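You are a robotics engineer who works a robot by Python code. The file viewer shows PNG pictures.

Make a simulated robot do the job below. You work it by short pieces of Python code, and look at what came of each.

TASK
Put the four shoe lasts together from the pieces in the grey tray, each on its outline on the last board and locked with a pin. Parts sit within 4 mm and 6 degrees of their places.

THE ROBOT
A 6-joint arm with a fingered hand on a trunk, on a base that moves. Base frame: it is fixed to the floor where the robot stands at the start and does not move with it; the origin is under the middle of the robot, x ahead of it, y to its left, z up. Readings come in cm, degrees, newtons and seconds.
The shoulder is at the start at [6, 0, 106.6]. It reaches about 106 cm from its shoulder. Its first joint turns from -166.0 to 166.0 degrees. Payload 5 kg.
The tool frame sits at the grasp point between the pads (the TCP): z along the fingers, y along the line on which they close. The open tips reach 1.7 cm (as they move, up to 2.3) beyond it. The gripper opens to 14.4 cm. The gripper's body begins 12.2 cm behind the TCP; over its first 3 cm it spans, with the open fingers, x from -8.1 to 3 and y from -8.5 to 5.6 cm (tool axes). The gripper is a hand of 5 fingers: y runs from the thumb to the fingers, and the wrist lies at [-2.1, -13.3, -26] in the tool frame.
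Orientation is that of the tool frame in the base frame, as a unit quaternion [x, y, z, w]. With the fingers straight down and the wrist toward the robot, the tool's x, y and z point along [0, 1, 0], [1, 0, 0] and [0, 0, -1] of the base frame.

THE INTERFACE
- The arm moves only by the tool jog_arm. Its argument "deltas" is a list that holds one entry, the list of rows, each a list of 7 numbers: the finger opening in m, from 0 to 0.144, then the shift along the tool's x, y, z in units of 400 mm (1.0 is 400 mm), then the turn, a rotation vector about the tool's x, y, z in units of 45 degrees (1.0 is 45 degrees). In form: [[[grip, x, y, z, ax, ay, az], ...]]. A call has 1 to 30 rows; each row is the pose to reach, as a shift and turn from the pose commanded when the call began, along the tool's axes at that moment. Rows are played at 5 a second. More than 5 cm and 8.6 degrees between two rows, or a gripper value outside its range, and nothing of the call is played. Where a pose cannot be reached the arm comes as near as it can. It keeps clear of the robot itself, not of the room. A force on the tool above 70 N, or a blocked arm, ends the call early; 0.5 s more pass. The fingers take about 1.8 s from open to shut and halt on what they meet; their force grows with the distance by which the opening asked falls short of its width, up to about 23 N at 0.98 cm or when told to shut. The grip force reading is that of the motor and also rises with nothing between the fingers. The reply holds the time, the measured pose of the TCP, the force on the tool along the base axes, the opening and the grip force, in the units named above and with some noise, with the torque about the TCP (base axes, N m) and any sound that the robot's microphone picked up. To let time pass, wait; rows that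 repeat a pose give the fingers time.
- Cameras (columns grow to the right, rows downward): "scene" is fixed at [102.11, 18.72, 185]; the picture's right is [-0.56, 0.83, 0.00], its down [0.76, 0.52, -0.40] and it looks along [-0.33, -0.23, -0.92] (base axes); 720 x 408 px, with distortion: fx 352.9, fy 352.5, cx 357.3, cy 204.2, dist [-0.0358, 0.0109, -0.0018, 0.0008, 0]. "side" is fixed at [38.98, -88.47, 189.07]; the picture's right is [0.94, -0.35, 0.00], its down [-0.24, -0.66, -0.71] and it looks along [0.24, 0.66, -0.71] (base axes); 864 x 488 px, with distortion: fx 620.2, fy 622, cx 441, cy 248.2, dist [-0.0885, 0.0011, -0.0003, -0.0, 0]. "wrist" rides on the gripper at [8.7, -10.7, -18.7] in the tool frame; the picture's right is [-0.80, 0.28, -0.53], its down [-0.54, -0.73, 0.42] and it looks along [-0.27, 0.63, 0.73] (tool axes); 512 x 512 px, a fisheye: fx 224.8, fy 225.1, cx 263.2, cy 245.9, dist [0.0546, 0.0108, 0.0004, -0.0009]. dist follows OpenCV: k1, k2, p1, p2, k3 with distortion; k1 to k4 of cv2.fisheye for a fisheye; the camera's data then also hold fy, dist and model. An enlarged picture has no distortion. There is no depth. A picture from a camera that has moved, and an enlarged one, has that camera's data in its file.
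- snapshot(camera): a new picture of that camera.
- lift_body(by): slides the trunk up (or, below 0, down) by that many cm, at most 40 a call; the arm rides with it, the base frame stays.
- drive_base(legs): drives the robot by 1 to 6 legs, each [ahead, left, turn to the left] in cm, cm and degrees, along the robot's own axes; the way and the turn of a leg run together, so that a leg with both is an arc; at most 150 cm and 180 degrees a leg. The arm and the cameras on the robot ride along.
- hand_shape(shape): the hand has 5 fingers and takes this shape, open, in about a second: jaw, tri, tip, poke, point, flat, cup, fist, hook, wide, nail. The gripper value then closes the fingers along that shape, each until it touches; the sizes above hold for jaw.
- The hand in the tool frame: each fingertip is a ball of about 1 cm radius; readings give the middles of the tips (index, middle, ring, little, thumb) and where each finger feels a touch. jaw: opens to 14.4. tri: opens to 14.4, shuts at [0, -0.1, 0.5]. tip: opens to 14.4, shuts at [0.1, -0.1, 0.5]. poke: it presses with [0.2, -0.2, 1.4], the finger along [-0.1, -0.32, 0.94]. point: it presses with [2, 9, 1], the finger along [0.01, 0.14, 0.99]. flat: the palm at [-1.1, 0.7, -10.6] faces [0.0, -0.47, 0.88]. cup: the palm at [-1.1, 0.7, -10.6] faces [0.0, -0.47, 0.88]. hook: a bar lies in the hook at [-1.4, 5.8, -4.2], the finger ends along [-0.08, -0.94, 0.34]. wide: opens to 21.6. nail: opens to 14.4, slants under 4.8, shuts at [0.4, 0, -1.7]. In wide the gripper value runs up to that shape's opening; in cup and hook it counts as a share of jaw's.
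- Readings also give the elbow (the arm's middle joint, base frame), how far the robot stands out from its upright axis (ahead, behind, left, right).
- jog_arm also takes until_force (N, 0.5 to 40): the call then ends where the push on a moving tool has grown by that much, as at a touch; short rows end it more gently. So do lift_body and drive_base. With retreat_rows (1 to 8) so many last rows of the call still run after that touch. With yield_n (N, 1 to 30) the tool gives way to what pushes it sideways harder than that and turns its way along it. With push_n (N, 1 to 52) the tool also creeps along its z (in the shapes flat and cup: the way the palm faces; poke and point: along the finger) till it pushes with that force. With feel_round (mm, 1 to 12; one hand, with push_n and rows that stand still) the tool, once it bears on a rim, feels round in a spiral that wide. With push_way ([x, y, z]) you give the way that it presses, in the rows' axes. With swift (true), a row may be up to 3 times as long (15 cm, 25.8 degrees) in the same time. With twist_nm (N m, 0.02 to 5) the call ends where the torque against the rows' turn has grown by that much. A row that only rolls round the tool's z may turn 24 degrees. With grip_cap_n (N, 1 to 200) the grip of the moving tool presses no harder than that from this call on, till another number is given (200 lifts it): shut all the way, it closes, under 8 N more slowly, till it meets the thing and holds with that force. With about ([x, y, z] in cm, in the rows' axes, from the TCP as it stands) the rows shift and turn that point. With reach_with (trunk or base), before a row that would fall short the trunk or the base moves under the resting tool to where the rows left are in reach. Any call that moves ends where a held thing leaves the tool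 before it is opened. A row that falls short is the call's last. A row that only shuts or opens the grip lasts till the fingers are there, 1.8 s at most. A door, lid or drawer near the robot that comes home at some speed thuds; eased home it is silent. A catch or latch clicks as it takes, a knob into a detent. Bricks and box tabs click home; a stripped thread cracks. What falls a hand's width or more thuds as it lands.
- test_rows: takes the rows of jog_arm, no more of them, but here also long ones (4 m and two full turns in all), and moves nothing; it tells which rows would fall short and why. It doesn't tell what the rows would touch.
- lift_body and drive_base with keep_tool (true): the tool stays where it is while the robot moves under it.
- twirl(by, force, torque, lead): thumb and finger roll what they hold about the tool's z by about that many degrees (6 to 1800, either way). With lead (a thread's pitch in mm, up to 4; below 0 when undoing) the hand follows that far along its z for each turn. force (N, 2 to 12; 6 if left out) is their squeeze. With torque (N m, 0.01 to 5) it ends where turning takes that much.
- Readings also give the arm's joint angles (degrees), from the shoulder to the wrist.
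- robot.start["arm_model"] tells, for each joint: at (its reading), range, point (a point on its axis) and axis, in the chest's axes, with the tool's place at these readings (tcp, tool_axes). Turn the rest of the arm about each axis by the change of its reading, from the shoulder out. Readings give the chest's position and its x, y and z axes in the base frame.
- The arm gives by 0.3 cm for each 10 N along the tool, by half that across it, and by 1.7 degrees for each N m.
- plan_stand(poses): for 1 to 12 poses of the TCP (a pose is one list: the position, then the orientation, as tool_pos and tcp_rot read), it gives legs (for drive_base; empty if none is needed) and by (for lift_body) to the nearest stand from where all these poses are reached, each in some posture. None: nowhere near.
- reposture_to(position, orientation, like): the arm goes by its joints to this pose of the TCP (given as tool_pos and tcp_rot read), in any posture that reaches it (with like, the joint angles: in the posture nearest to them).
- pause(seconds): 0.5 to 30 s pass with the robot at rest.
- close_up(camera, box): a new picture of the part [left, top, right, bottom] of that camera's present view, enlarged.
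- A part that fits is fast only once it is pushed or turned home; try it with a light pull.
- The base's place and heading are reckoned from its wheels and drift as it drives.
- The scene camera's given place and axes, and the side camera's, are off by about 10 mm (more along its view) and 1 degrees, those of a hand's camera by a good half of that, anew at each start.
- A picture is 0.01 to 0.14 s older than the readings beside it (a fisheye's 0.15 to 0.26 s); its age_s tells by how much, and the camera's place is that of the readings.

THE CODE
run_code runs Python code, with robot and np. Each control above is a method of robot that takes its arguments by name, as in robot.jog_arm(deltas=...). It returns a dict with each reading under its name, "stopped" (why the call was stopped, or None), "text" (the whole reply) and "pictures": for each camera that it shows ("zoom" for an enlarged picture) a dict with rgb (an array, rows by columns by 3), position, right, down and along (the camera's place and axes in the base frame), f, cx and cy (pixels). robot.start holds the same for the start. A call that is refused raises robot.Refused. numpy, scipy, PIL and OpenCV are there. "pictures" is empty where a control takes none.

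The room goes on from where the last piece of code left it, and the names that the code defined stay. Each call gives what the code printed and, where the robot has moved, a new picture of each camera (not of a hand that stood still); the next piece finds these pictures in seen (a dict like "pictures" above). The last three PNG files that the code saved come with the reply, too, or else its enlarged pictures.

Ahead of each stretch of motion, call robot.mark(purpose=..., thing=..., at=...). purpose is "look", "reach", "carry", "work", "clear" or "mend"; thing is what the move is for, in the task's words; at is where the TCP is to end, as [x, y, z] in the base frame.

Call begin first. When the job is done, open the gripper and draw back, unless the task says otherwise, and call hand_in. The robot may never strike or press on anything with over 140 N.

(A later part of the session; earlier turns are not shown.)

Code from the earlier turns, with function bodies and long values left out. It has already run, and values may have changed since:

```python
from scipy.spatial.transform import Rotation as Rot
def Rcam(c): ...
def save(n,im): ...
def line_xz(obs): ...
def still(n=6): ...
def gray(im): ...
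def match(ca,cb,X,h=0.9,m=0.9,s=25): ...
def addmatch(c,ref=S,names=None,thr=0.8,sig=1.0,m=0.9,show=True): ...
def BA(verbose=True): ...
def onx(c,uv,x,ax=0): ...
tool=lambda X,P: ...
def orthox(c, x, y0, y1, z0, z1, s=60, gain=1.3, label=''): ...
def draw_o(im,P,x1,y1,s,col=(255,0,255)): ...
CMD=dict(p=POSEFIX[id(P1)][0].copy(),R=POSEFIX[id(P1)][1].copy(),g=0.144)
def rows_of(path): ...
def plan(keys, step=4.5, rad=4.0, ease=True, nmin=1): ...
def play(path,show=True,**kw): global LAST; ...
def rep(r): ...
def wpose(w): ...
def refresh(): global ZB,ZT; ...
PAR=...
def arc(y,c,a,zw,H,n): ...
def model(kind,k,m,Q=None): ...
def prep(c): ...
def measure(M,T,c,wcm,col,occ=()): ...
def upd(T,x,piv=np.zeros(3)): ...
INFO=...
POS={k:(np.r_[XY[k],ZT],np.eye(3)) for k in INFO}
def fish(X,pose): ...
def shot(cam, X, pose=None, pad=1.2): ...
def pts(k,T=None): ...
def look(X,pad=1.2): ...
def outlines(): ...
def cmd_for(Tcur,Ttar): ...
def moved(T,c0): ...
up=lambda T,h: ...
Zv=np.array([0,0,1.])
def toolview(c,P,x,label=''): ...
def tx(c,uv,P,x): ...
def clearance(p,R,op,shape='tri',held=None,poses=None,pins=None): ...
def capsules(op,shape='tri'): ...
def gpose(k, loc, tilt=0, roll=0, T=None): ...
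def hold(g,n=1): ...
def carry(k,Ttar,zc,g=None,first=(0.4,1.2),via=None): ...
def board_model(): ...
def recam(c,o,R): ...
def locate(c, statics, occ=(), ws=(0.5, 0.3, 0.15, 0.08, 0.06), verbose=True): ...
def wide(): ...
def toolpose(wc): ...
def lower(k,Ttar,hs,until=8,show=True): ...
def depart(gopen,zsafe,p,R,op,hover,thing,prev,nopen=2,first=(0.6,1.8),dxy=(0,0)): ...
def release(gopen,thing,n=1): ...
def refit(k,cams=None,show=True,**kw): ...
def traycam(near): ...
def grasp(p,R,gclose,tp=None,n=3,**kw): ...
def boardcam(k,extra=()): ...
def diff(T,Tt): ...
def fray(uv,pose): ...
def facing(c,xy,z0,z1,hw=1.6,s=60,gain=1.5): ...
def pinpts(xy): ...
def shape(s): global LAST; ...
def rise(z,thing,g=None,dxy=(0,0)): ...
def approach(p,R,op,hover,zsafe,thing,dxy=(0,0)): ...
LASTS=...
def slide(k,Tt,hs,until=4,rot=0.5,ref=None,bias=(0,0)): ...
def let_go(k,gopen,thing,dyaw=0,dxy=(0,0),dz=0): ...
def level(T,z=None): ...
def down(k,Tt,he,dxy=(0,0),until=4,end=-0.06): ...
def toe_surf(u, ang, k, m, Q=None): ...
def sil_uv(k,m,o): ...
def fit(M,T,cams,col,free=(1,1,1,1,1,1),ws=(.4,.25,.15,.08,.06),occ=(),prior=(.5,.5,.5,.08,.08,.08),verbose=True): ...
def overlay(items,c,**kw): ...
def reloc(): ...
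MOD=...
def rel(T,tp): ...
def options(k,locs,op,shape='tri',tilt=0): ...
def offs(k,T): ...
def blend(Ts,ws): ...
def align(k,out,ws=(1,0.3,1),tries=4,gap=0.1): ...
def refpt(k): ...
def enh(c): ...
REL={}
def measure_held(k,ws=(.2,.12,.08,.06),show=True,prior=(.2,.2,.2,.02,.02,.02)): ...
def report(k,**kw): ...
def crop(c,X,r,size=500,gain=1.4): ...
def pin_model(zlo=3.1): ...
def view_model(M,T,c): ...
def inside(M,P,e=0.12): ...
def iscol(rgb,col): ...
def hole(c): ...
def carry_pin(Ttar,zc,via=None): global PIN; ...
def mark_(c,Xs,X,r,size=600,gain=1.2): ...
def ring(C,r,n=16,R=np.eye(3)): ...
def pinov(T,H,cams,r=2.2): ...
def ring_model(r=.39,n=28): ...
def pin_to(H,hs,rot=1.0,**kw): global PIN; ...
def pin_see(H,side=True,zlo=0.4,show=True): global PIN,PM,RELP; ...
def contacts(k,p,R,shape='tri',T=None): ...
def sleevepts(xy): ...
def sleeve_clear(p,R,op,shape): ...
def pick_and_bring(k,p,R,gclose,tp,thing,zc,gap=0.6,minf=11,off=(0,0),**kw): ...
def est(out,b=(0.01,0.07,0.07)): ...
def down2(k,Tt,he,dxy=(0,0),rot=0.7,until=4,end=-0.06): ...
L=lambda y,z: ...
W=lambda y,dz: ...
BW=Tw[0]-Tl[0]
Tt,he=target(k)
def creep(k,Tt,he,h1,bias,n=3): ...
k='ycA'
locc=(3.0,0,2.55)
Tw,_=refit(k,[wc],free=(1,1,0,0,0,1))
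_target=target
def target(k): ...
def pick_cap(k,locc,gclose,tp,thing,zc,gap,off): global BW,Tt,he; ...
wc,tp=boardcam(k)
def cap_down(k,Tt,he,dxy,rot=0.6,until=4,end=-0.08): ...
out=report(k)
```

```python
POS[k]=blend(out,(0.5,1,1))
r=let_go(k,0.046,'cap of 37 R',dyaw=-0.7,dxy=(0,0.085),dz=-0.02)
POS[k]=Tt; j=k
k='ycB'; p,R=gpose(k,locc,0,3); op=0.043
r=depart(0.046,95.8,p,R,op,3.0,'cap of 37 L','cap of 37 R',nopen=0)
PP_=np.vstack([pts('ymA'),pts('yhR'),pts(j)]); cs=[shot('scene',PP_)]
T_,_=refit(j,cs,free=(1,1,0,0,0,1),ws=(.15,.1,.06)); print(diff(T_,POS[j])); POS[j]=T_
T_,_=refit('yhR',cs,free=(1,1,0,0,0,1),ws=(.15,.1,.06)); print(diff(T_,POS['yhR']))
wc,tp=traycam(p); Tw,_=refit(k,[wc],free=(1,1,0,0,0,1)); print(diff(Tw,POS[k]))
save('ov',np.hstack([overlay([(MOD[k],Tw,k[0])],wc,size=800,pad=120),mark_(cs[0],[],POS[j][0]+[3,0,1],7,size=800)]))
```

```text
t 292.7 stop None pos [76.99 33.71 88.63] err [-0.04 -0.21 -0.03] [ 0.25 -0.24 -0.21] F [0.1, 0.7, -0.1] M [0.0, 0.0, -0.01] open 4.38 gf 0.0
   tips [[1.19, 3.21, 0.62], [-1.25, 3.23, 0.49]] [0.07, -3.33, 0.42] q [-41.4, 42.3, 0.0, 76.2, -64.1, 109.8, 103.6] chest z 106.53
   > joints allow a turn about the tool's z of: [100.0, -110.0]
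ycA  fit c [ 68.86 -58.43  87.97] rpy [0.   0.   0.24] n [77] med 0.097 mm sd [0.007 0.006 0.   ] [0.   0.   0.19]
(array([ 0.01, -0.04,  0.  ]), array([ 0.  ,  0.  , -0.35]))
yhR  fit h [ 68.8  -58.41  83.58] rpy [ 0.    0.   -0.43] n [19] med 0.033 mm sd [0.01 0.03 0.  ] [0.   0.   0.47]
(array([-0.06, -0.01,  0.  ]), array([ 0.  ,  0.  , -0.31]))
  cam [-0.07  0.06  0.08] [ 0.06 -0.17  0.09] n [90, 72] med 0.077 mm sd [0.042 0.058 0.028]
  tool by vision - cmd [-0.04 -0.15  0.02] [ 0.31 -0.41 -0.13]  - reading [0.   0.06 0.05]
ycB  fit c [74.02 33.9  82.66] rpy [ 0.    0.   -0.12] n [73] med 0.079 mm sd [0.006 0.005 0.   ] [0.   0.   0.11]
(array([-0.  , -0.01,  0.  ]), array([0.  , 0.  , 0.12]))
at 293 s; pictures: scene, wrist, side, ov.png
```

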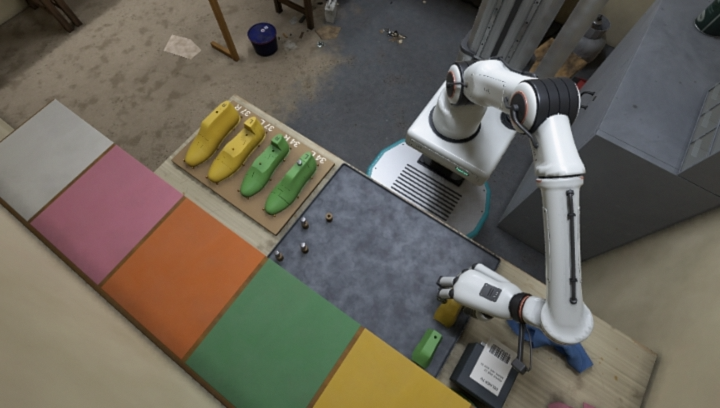

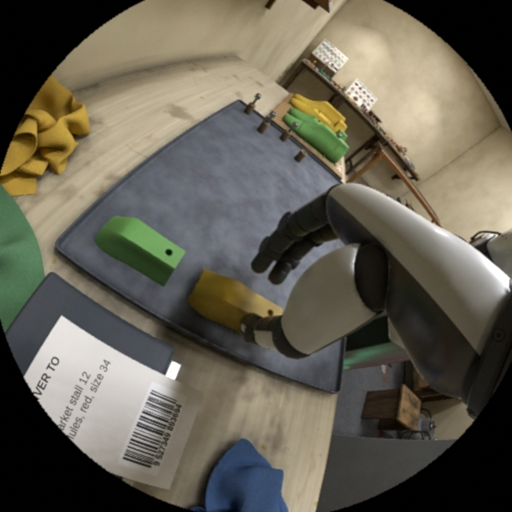

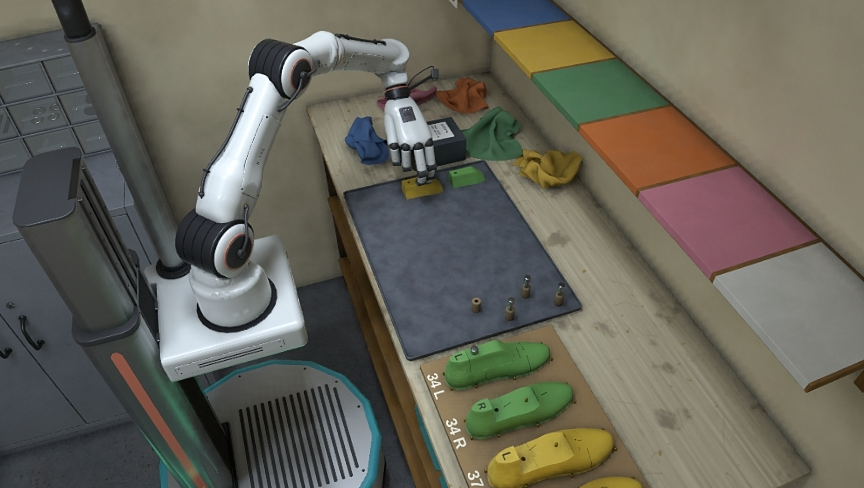

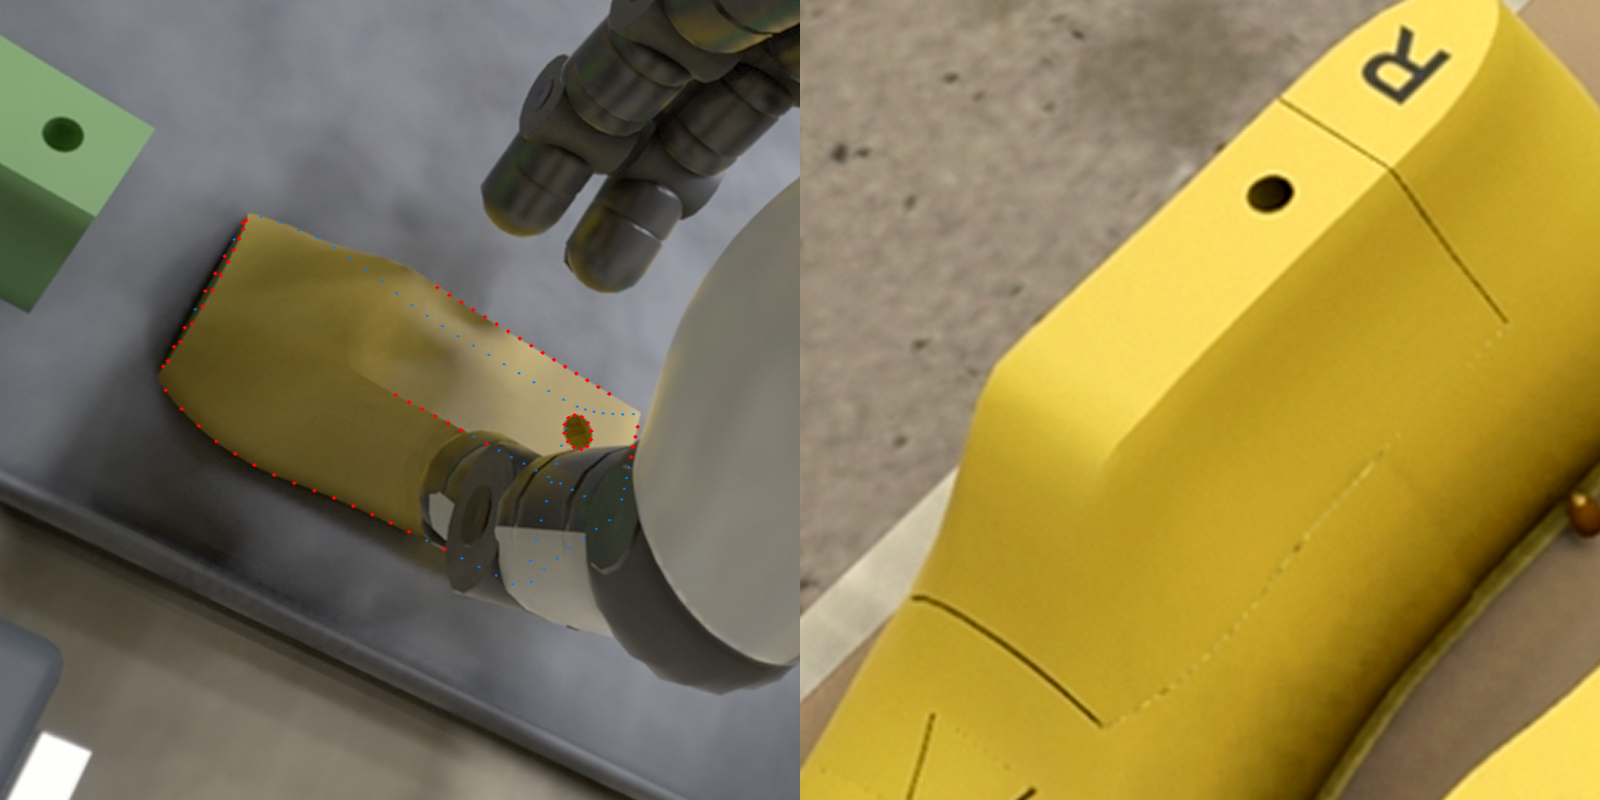

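```python
POS[k]=Tw
for j in ('yhL','ymB','ghR'):
    T_,_=refit(j,free=(1,1,0,0,0,1),ws=(.15,.1,.06)); print(diff(T_,POS[j])); POS[j]=T_
print(target(k))
def pick_cap(k,locc,gclose,tp,thing,zc,gap,off):
    global BW,Tt,he
    p,R=gpose(k,locc,0,3); r=grasp(p,R,gclose,tp)
    wc,tp=traycam(p)
    Tl,_=refit(k,[wc],free=(1,1,0,0,0,1),prior=(.3,.3,.05,.01,.01,.05)); POS[k]=Tl
    Tw,_=refit(k,[wc],ws=(.1,.06),prior=(.2,.2,.2,.02,.02,.02)); print('bias',diff(Tw,Tl))
    REL[k]=rel(Tw,tp); BW=Tw[0]-Tl[0]
    if r['grasp_force']<11 or r['stopped']:
        save('ov',overlay([(MOD[k],Tw,k[0])],wc,size=600,pad=120)); return None
    Tt,he=target(k); robot.mark(purpose='carry',thing=thing,at=cmd_for(POS[k],Tt)[0].tolist())
    Tg=up(Tt,he+gap); Tg=(Tg[0]+np.r_[off,0],Tg[1])
    r=carry(k,Tg,zc)
    if r['stopped']: return None
    return report(k)
out=pick_cap(k,locc,0.016,tp,'cap of 37 L',93.6,0.95,(0.35,0.0))
```

```text
yhL  fit h [ 68.67 -47.07  83.6 ] rpy [ 0.   0.  -0.3] n [83, 81] med 0.12 mm sd [0.005 0.005 0.   ] [0.   0.   0.11]
(array([-0.,  0.,  0.]), array([ 0.,  0., -0.]))
ymB  fit m [ 70.44 -47.02  83.58] rpy [ 0.    0.   -0.36] n [108, 113] med 0.149 mm sd [0.004 0.005 0.   ] [0.   0.   0.09]
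(array([-0.  ,  0.03,  0.  ]), array([ 0.  ,  0.  , -0.44]))
ghR  fit h [ 68.26 -36.38  83.55] rpy [ 0.   0.  -0.4] n [83, 79] med 0.126 mm sd [0.005 0.005 0.   ] [0.   0.   0.12]
(array([-0.02, -0.  ,  0.  ]), array([ 0.  ,  0.  , -0.32]))
((array([ 68.68291155, -47.06536749,  87.97061951]), array([[ 0.99999562, -0.00295874,  0.        ],
       [ 0.00295874,  0.99999562,  0.        ],
       [ 0.        ,  0.        ,  1.        ]])), 1.1)
t 295.0 stop None pos [77.03 33.97 85.56] err [ 0.01  0.05 -0.1 ] [ 0.14 -0.24 -0.33] F [-0.5, -0.6, 0.0] M [-0.03, -0.04, -0.01] open 2.98 gf 23.4
   tips [[1.15, 2.39, 0.6], [-1.35, 2.39, 0.53]] [-0.1, -2.7, 0.4] q [-41.6, 44.6, 0.0, 76.6, -62.5, 106.5, 106.7] chest z 106.54
   > mean force: [-0.11, -0.03, 0.5]
   > touch: [[1.19, 1.8, 0.75], [-1.25, 1.74, 0.63], -, -, [0.0, -1.93, 0.7]]
   > joints allow a turn about the tool's z of: [100.0, -110.0]
  cam [-0.05 -0.2   0.11] [-0.04 -0.18  0.1 ] n [90, 56] med 0.079 mm sd [0.041 0.056 0.031]
  tool by vision - cmd [ 0.04 -0.18 -0.01] [ 0.1  -0.42 -0.23]  - reading [ 0.03 -0.23  0.09]
ycB  fit c [74.02 33.88 82.66] rpy [0.   0.   0.39] n [58] med 0.081 mm sd [0.007 0.007 0.   ] [0.   0.   0.16]
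ycB  fit c [74.01 33.87 82.65] rpy [-0.02  0.22  0.34] n [59] med 0.065 mm sd [0.01  0.022 0.036] [0.31 0.51 0.27]
bias (array([-0.01, -0.01, -0.  ]), array([-0.02,  0.22, -0.04]))
t 300.3 stop None pos [ 71.73 -47.26  92.67] err [-0.31 -0.23 -0.35] [ 0.36 -0.01 -0.12] F [-0.7, 0.6, -1.3] M [0.02, 0.0, -0.03] open 2.92 gf 23.0
   tips [[1.15, 2.39, 0.6], [-1.35, 2.39, 0.53]] [-0.1, -2.7, 0.4] q [41.1, 28.9, 0.0, 91.9, -59.5, 47.8, 68.2] chest z 106.51
   > touch: [[1.28, 1.68, 0.74], [-1.25, 1.58, 0.64], -, -, [-0.02, -1.9, 0.74]]
   > joints allow a turn about the tool's z of: [80.0, -30.0]
expected [ 69.03 -47.07  90.02]
  cam [0.19 0.09 0.05] [0.3  0.06 0.01] n [175, 11, 78, 6, 4, 61, 89, 55, 32, 38, 9, 40, 13, 32, 36] med 0.144 mm sd [0.011 0.012 0.007]
  tool by vision - cmd [-0.14 -0.05 -0.35] [ 0.66  0.05 -0.11]  - reading [ 0.17  0.18 -0.  ]
ycB  fit c [ 68.93 -46.98  89.54] rpy [0.46 0.1  1.3 ] n [59, 27, 63] med 0.116 mm sd [0.007 0.006 0.009] [0.17 0.2  0.1 ]
   against rigid [ 0.11 -0.07 -0.16] [-0.08 -0.59  1.05]
ycBycB
all [0.25 0.21 0.46] [0.46 0.11 1.13]
wrist [0.2  0.24 0.51] [0.7  0.24 1.01]
fixed [0.26 0.2  0.46] [0.27 0.06 1.07]
at 300 s; pictures: scene, wrist, side, ov.png
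```

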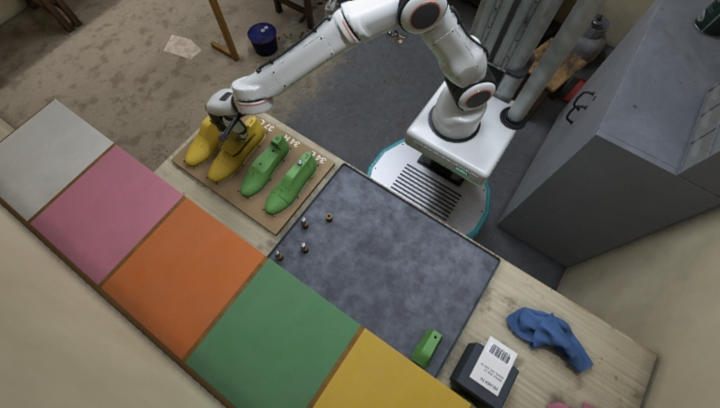

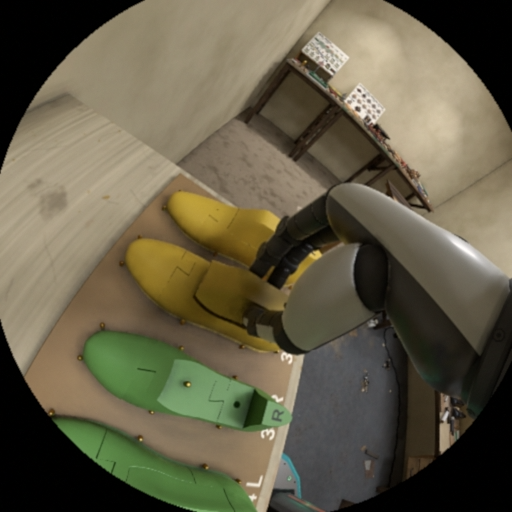

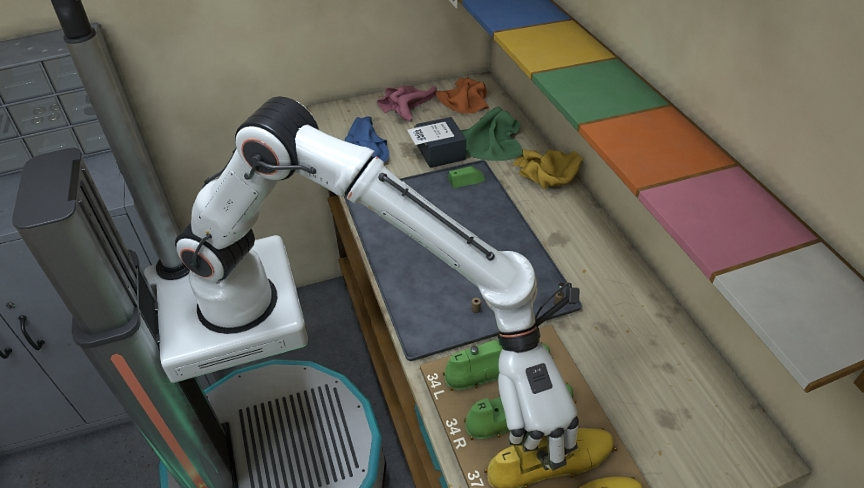

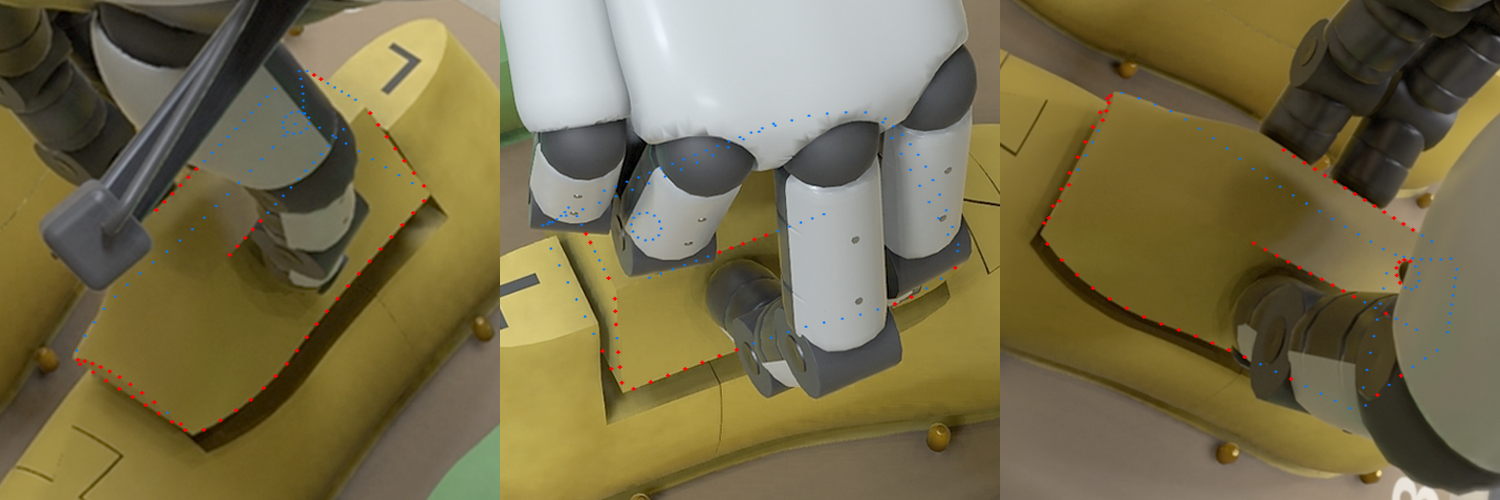

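```python
POS[k]=blend(out,(1,.3,1)); print(offs(k,POS[k]))
r=slide(k,Tt,[he+0.35,he+0.13,he+0.13],until=None,rot=0.9,ref=refpt(k),bias=(0.02,0.0))
out=report(k); print(offs(k,blend(out,(1,.3,1))))
```

```text
[0.24623148 0.20691131 0.4643994 ]
t 301.6 stop None pos [ 71.6  -47.    92.17] err [-0.21  0.16 -0.51] [ 0.5  -0.18 -0.16] F [-0.3, 0.0, -1.0] M [-0.01, 0.0, -0.01] open 2.92 gf 22.9
   tips [[1.15, 2.39, 0.6], [-1.35, 2.39, 0.53]] [-0.1, -2.7, 0.4] q [40.9, 28.9, 0.0, 92.6, -60.9, 47.7, 70.7] chest z 106.5
   > touch: [[1.25, 1.72, 0.77], [-1.21, 1.65, 0.73], -, -, [0.05, -1.91, 0.75]]
   > joints allow a turn about the tool's z of: [80.0, -30.0]
  cam [ 0.16 -0.16  0.06] [-0.19 -0.07  0.02] n [180, 8, 79, 5, 2, 56, 88, 66, 28, 35, 9, 38, 14, 29, 35] med 0.141 mm sd [0.011 0.011 0.007]
  tool by vision - cmd [-0.02 -0.06 -0.43] [ 0.32 -0.25 -0.14]  - reading [ 0.19 -0.22  0.09]
ycB  fit c [ 68.77 -47.02  89.25] rpy [-0.23  0.63 -0.19] n [58, 31, 61] med 0.173 mm sd [0.006 0.006 0.012] [0.3  0.21 0.1 ]
   against rigid [-0.07  0.09  0.14] [ 0.03  0.9  -0.48]
ycBycB
all [0.08 0.01 0.11] [-0.23  0.63 -0.36]
wrist [ 0.09 -0.01  0.08] [ 0.01  0.65 -0.41]
fixed [0.06 0.02 0.04] [-0.71  0.52 -0.4 ]
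[0.07716888 0.01183936 0.07466478]
at 302 s; pictures: scene, wrist, side, ov.png
```

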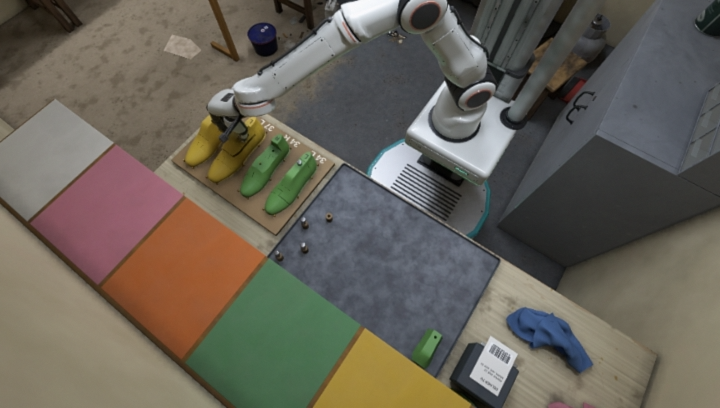

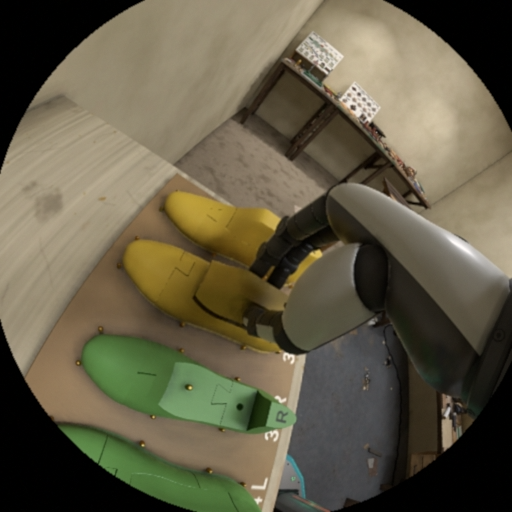

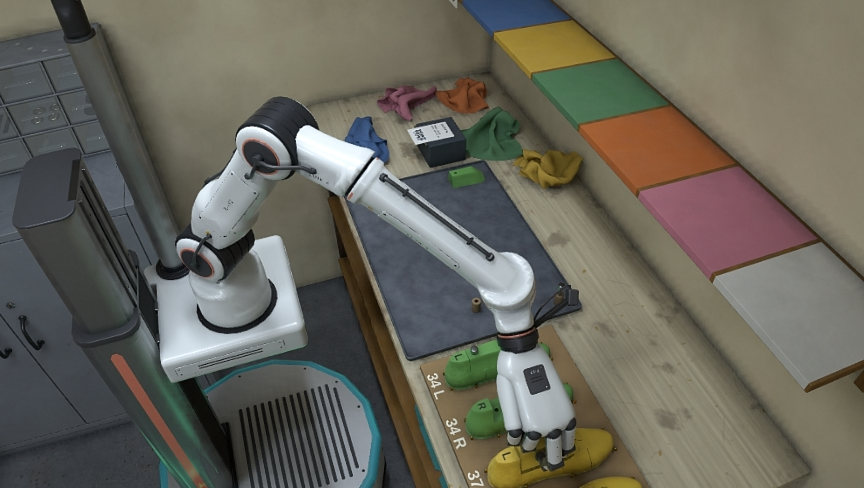

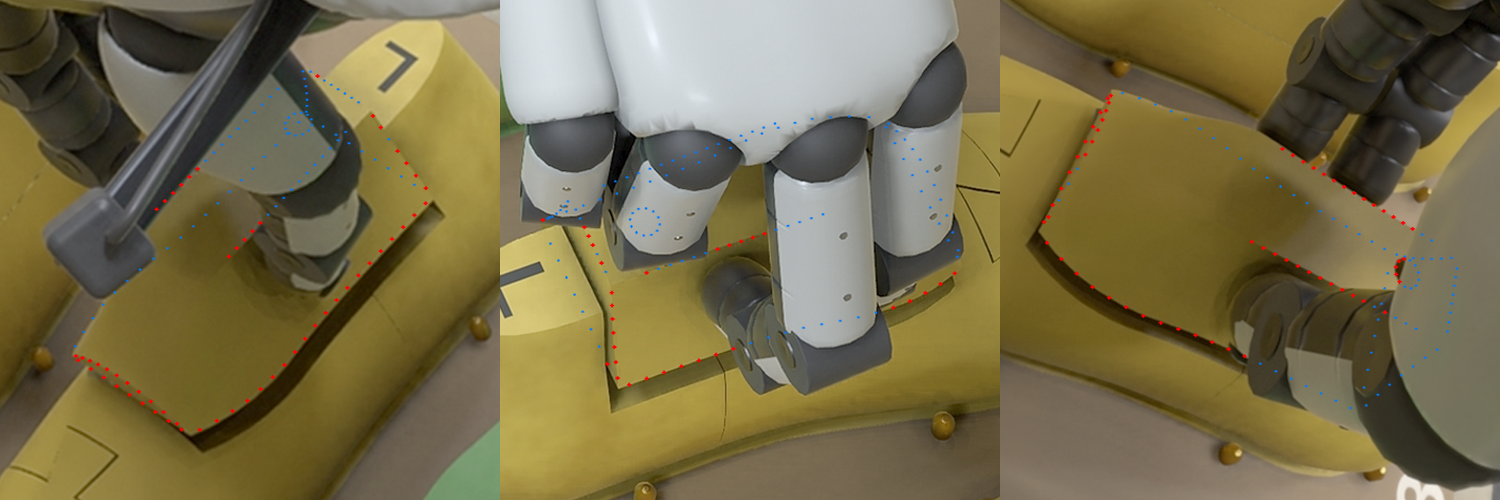

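```python
POS[k]=blend(out,(1,.3,1))
r=cap_down(k,Tt,he,(-0.075,-0.015),rot=0.5)
out=report(k); print(diff(blend(out,(1,.3,1)),Tt))
```

```text
t 303.5 stop None pos [ 71.5  -47.16  91.07] err [-0.21  0.04 -0.34] [ 0.3   0.11 -0.35] F [-0.4, -0.8, 0.5] M [0.0, -0.02, -0.03] open 2.92 gf 23.0
   tips [[1.15, 2.39, 0.6], [-1.16, 2.38, 0.54]] [-0.1, -2.7, 0.4] q [41.0, 29.6, 0.0, 93.2, -61.8, 46.5, 72.6] chest z 106.51
   > touch: [[1.18, 1.71, 0.85], [-1.24, 1.61, 0.72], -, -, [-0.02, -1.89, 0.66]]
   > joints allow a turn about the tool's z of: [80.0, -30.0]
  cam [0.1  0.13 0.04] [-0.26 -0.1   0.01] n [155, 9, 80, 4, 3, 53, 88, 50, 29, 33, 8, 36, 14, 23, 37] med 0.141 mm sd [0.01  0.011 0.007]
  tool by vision - cmd [-0.08  0.09 -0.27] [ 0.04  0.01 -0.34]  - reading [0.14 0.05 0.07]
ycB  fit c [ 68.63 -46.97  88.06] rpy [-0.61  0.27 -0.23] n [38, 30, 57] med 0.082 mm sd [0.006 0.005 0.009] [0.19 0.18 0.1 ]
   against rigid [ 0.01 -0.06 -0.07] [-0.31 -0.32 -0.03]
ycBycB
all [-0.05  0.05 -1.04] [-0.61  0.27 -0.4 ]
wrist [-0.06  0.05 -1.06] [-0.33  0.41 -0.47]
fixed [-0.05  0.05 -1.04] [-0.79  0.28 -0.4 ]
(array([-0.05,  0.1 ,  0.09]), array([-0.65,  0.29, -0.41]))
at 303 s; pictures: scene, wrist, side, ov.png
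```

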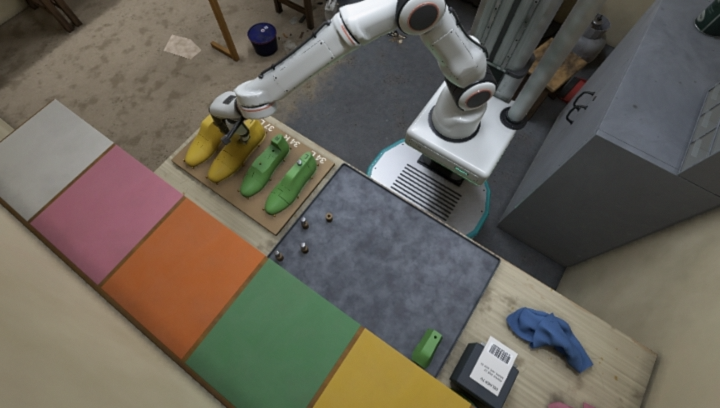

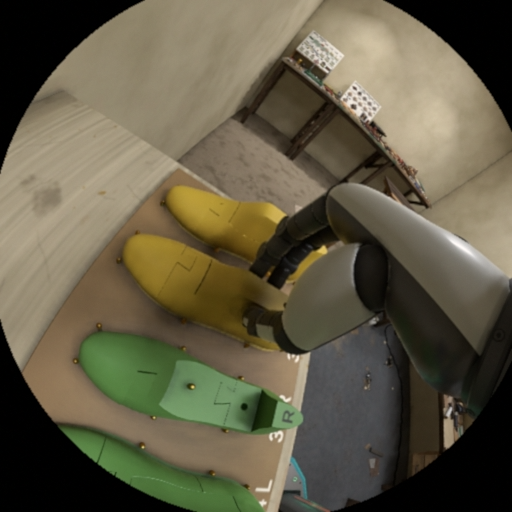

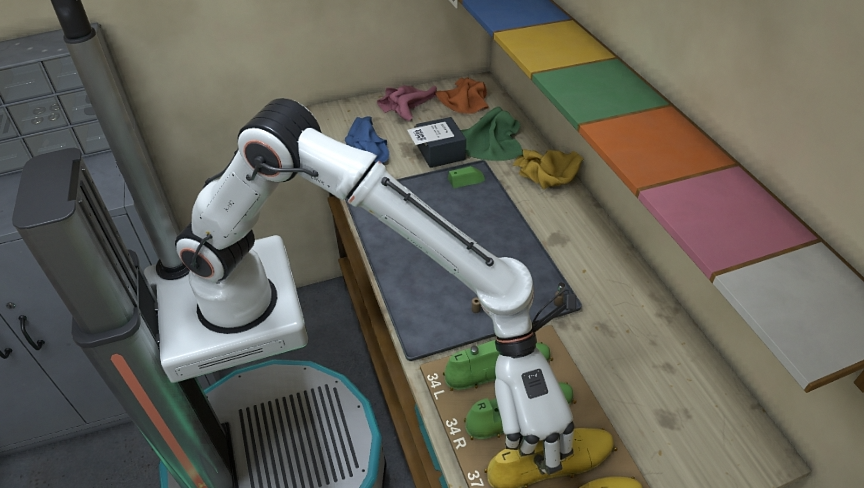

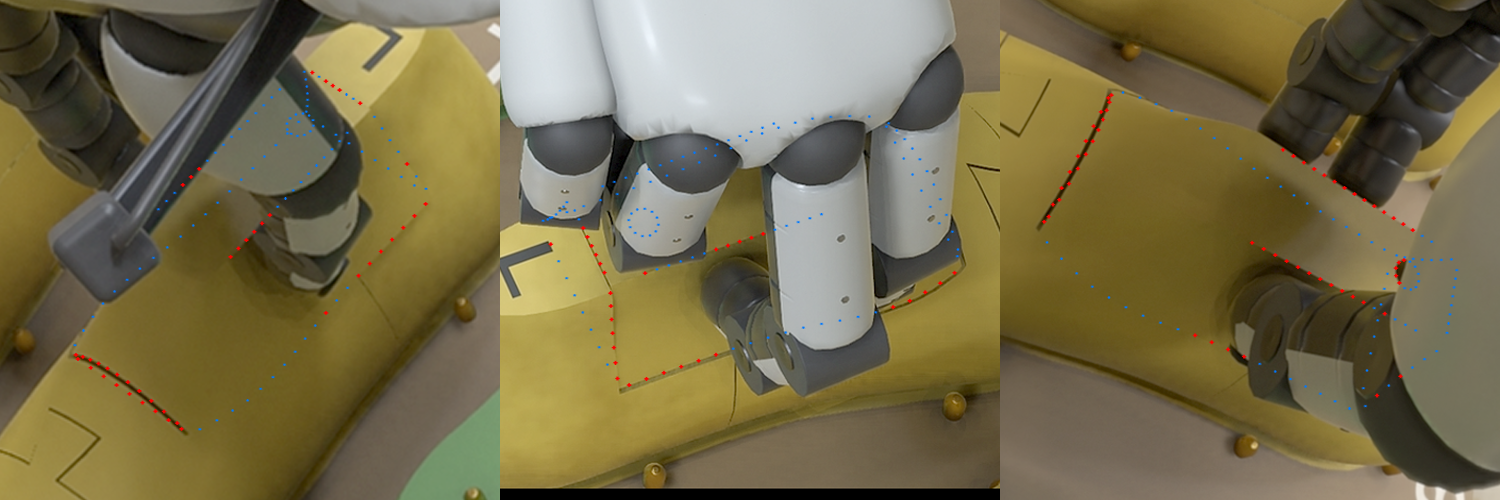

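```python
POS[k]=blend(out,(1,.3,1))
r=let_go(k,0.046,'cap of 37 L',dyaw=0.45,dxy=(0.03,-0.11),dz=-0.1)
POS[k]=Tt; j=k
k='gcB'; locg=(3.0,0,2.35); p,R=gpose(k,locg,0,3); op=0.041
print(p,robot.test_rows(deltas=[rows_of([(np.r_[CMD['p'][:2],95.8],CMD['R'],op),(np.r_[p[:2],95.8],R,op),(p,R,op)])])['text'])
print('wrist',(p+R@[-2.1,-13.3,-26]).round(1),'cam',(p+R@[8.7,-10.7,-18.7]).round(1))
```

```text
[89.84522788 33.74944087 85.45844368] every row is in reach
fingertips at the last pose, as now bent (base frame): [[91.0, 30.4, 85.1], [88.6, 30.4, 85.2], [86.2, 35.1, 93.6], [84.6, 35.4, 94.5], [89.8, 37.1, 85.0]]
wrist [ 87.8  48.4 110.7] cam [ 98.6  45.4 103.6]
at 305 s; pictures: scene, wrist, side
```

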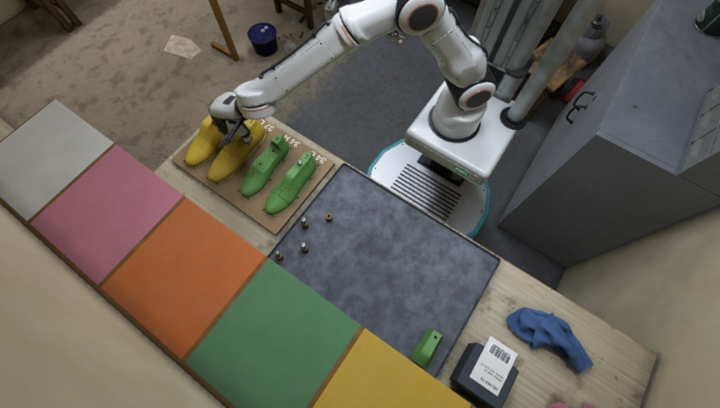

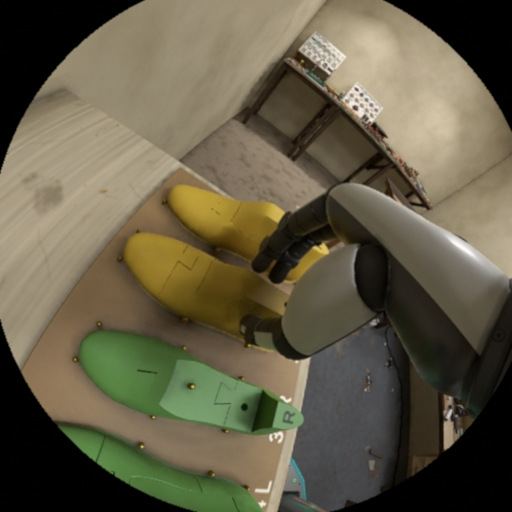

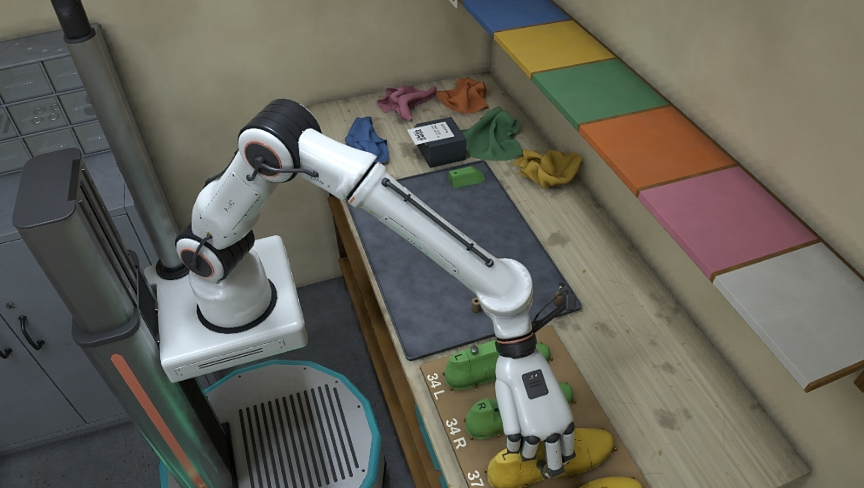

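```python
def go(keys,first,thing,prev,at,g0,n0=0,step=4.9,rad=4.0):
    a=CMD['p'].copy(); Ra=CMD['R'].copy()
    path=hold(g0,n0)+[(a+h*Zv,Ra,g0) for h in first]
    sv=dict(CMD); CMD.update(p=path[-1][0],g=g0); path+=plan(keys,step=step,rad=rad); CMD.update(sv); print(len(path))
    if len(path)>30:
        robot.mark(purpose=prev[0],thing=prev[1],at=[float(v) for v in keys[0][0]])
        r=play(path[:len(path)-30],show=False); path=path[len(path)-30:]
        if r['stopped']: rep(r); return r
    robot.mark(purpose=thing[0],thing=thing[1],at=[float(v) for v in at]); return play(path)
a=CMD['p'].copy()
r=go([(np.r_[a[:2],95.6],CMD['R'],0.046),(np.array([77.5,-20,95.4]),R,op),(np.r_[p[:2],91.5],R,op),(p+3*Zv,R,op)],(0.6,1.8),('reach','cap of 34 R'),('clear','cap of 37 L'),p,0.046)
T_,cs=refit(j,free=(1,1,1,0,0,1),ws=(.15,.1,.06)); print(diff(T_,POS[j])); POS[j]=T_
wc,tp=traycam(p); Tw,_=refit(k,[wc],free=(1,1,0,0,0,1)); print(diff(Tw,POS[k]))
save('ov',np.hstack([overlay([(MOD[k],Tw,k[0])],wc,size=600,pad=120)]+[mark_(c,[],POS[j][0]+[3,0,1],7,size=600) for c in cs]))
```

```text
23
t 311.1 stop None pos [89.76 33.72 88.48] err [-0.09 -0.03  0.02] [ 0.36 -0.12  0.02] F [0.4, 1.2, 0.3] M [0.0, -0.04, 0.0] open 4.28 gf 0.1
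   tips [[1.19, 3.08, 0.66], [-1.2, 3.13, 0.59]] [0.03, -3.17, 0.39] q [-34.9, 64.2, 0.0, 37.3, -77.3, 126.8, 80.0] chest z 106.69
   > joints allow a turn about the tool's z of: [0.0, -100.0]
ycB  fit c [ 68.7  -47.    87.99] rpy [0.   0.   0.21] n [74, 85] med 0.097 mm sd [0.006 0.004 0.006] [0.  0.  0.1]
(array([0.01, 0.06, 0.02]), array([0.  , 0.  , 0.04]))
  cam [-0.06 -0.13  0.27] [ 0.14 -0.37  0.  ] n [70] med 0.09 mm sd [0.191 0.111 0.086]
  tool by vision - cmd [-0.03 -0.11  0.2 ] [ 0.5  -0.49  0.02]  - reading [ 0.06 -0.08  0.18]
gcB  fit c [87.09 33.73 82.66] rpy [ 0.    0.   -0.13] n [70] med 0.081 mm sd [0.007 0.005 0.   ] [0.   0.   0.14]
(array([ 0., -0.,  0.]), array([0., 0., 0.]))
at 311 s; pictures: scene, wrist, side, ov.png
```

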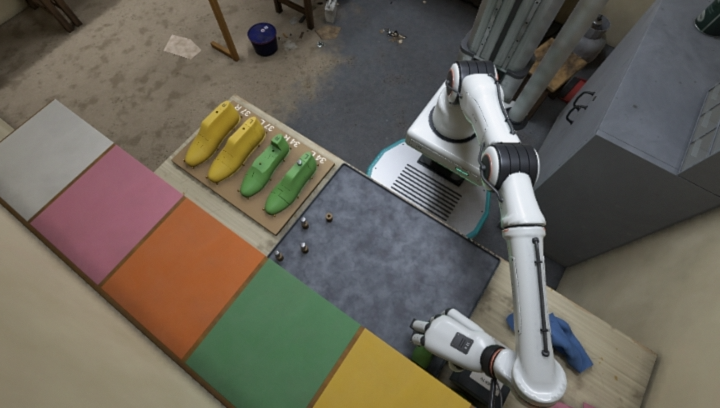

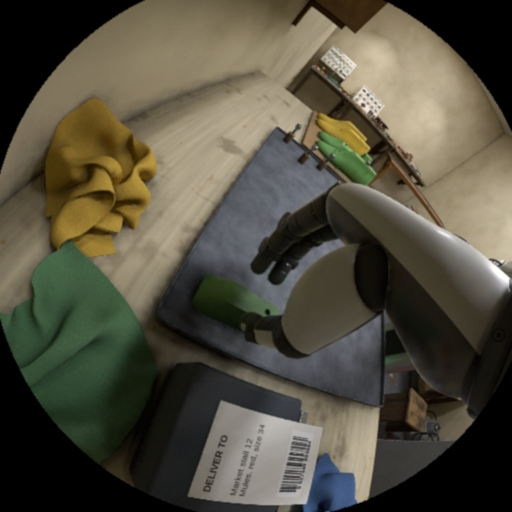

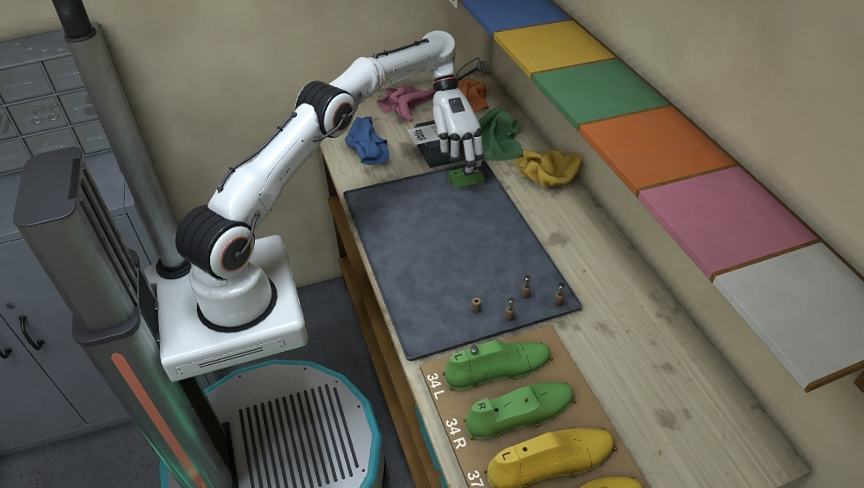

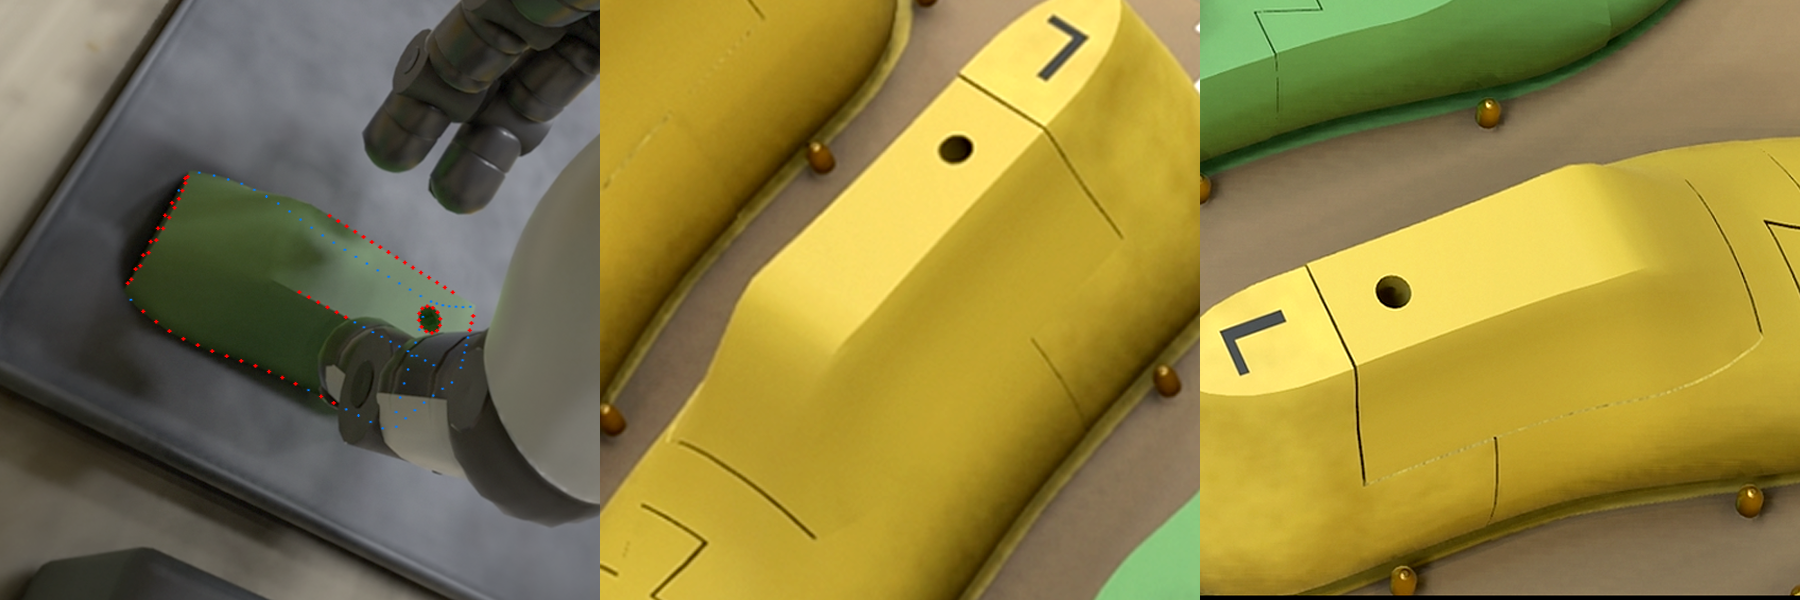

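```python
tpb=(CMD['p']+0.7*(tp[0]-CMD['p']),tp[1]); p,R=gpose(k,locg,0,3)
r=grasp(p,R,0.014,tpb)
wc,tp=traycam(p)
Tw,_=refit(k,[wc],ws=(.15,.1,.06),prior=(.2,.2,.2,.02,.02,.02)); REL[k]=rel(Tw,tp)
POS[k]=Tw; Tt,he=target(k); print(Tt,he)
if r['grasp_force']>11 and not r['stopped']:
    Tg=up(Tt,he+0.85); Tg=(Tg[0]+[0.35,0,0],Tg[1]); pg,Rg=cmd_for(POS[k],Tg); c0=(CMD['p'].copy(),CMD['R'].copy()); dz=CMD['p'][2]-POS[k][0][2]; g=CMD['g']
    r=go([(c0[0]+5.5*Zv,c0[1],g),(np.array([77.5,-8,93.6+dz]),Rg,g),(np.r_[pg[:2],93.6+dz],Rg,g),(pg,Rg,g)],(0.4,1.2),('carry','cap of 34 R'),('carry','cap of 34 R'),cmd_for(POS[k],Tt)[0],g)
    POS[k]=moved(POS[k],c0)
    out=report(k)
```

```text
t 313.6 stop None pos [89.8  33.77 85.53] err [-0.05  0.02  0.07] [ 0.14 -0.24 -0.09] F [0.4, -0.3, 1.3] M [-0.02, 0.01, -0.03] open 2.54 gf 23.0
   tips [[1.36, 2.01, 0.6], [-1.3, 2.23, 0.5]] [-0.06, -2.68, 0.39] q [-35.1, 66.3, 0.0, 37.8, -75.2, 123.6, 83.5] chest z 106.69
   > mean force: [-0.01, 0.15, 0.76]
   > touch: [[1.28, 1.51, 0.77], [-1.33, 1.53, 0.86], -, -, [-0.02, -1.74, 0.69]]
   > joints allow a turn about the tool's z of: [0.0, -100.0]
  cam [ 0.15 -0.29  0.12] [-0.05 -0.39 -0.9 ] n [65] med 0.075 mm sd [0.21  0.11  0.095]
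  tool by vision - cmd [ 0.05 -0.14  0.14] [ 0.09 -0.63 -0.99]  - reading [ 0.09 -0.16  0.07]
gcB  fit c [87.08 33.73 82.66] rpy [-0.13  0.17 -0.13] n [65] med 0.058 mm sd [0.01  0.022 0.034] [0.4  0.5  0.28]
(array([ 68.27100269, -36.37766156,  87.59725701]), array([[ 0.99995793, -0.0091731 ,  0.        ],
       [ 0.0091731 ,  0.99995793,  0.        ],
       [ 0.        ,  0.        ,  1.        ]])) 1.010810810810811
21
t 318.4 stop None pos [ 71.19 -36.47  91.74] err [-0.18 -0.14 -0.52] [ 0.35  0.07 -0.06] F [-0.3, -1.5, -1.1] M [-0.01, 0.05, -0.01] open 2.52 gf 22.6
   tips [[1.21, 2.15, 0.61], [-1.3, 2.23, 0.5]] [0.03, -2.5, 0.4] q [32.7, 19.3, 0.0, 107.4, -65.2, 48.8, 80.7] chest z 106.45
   > touch: [[1.14, 1.44, 0.81], [-1.33, 1.6, 0.81], -, -, [-0.02, -1.91, 0.73]]
   > joints allow a turn about the tool's z of: [170.0, -30.0]
  cam [ 0.15 -0.07  0.06] [ 0.   -0.1  -0.47] n [142, 26, 4, 4, 11, 57, 29, 38, 29, 36, 15, 31, 16, 90, 27, 70] med 0.145 mm sd [0.013 0.009 0.013]
  tool by vision - cmd [-0.09 -0.14 -0.48] [ 0.35 -0.03 -0.53]  - reading [0.09 0.   0.04]
gcB  fit c [ 68.48 -36.34  88.92] rpy [-0.12  1.33  0.78] n [52, 49, 59] med 0.106 mm sd [0.006 0.004 0.007] [0.19 0.16 0.09]
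   against rigid [0.03 0.04 0.06] [-0.4   0.74 -0.21]
gcBgcB
all [0.21 0.06 0.18] [-0.14  1.33  0.26]
wrist [0.19 0.05 0.13] [0.36 1.06 0.4 ]
fixed [0.21 0.06 0.19] [-0.29  1.32  0.25]
at 318 s; pictures: scene, wrist, side, ov.png
```

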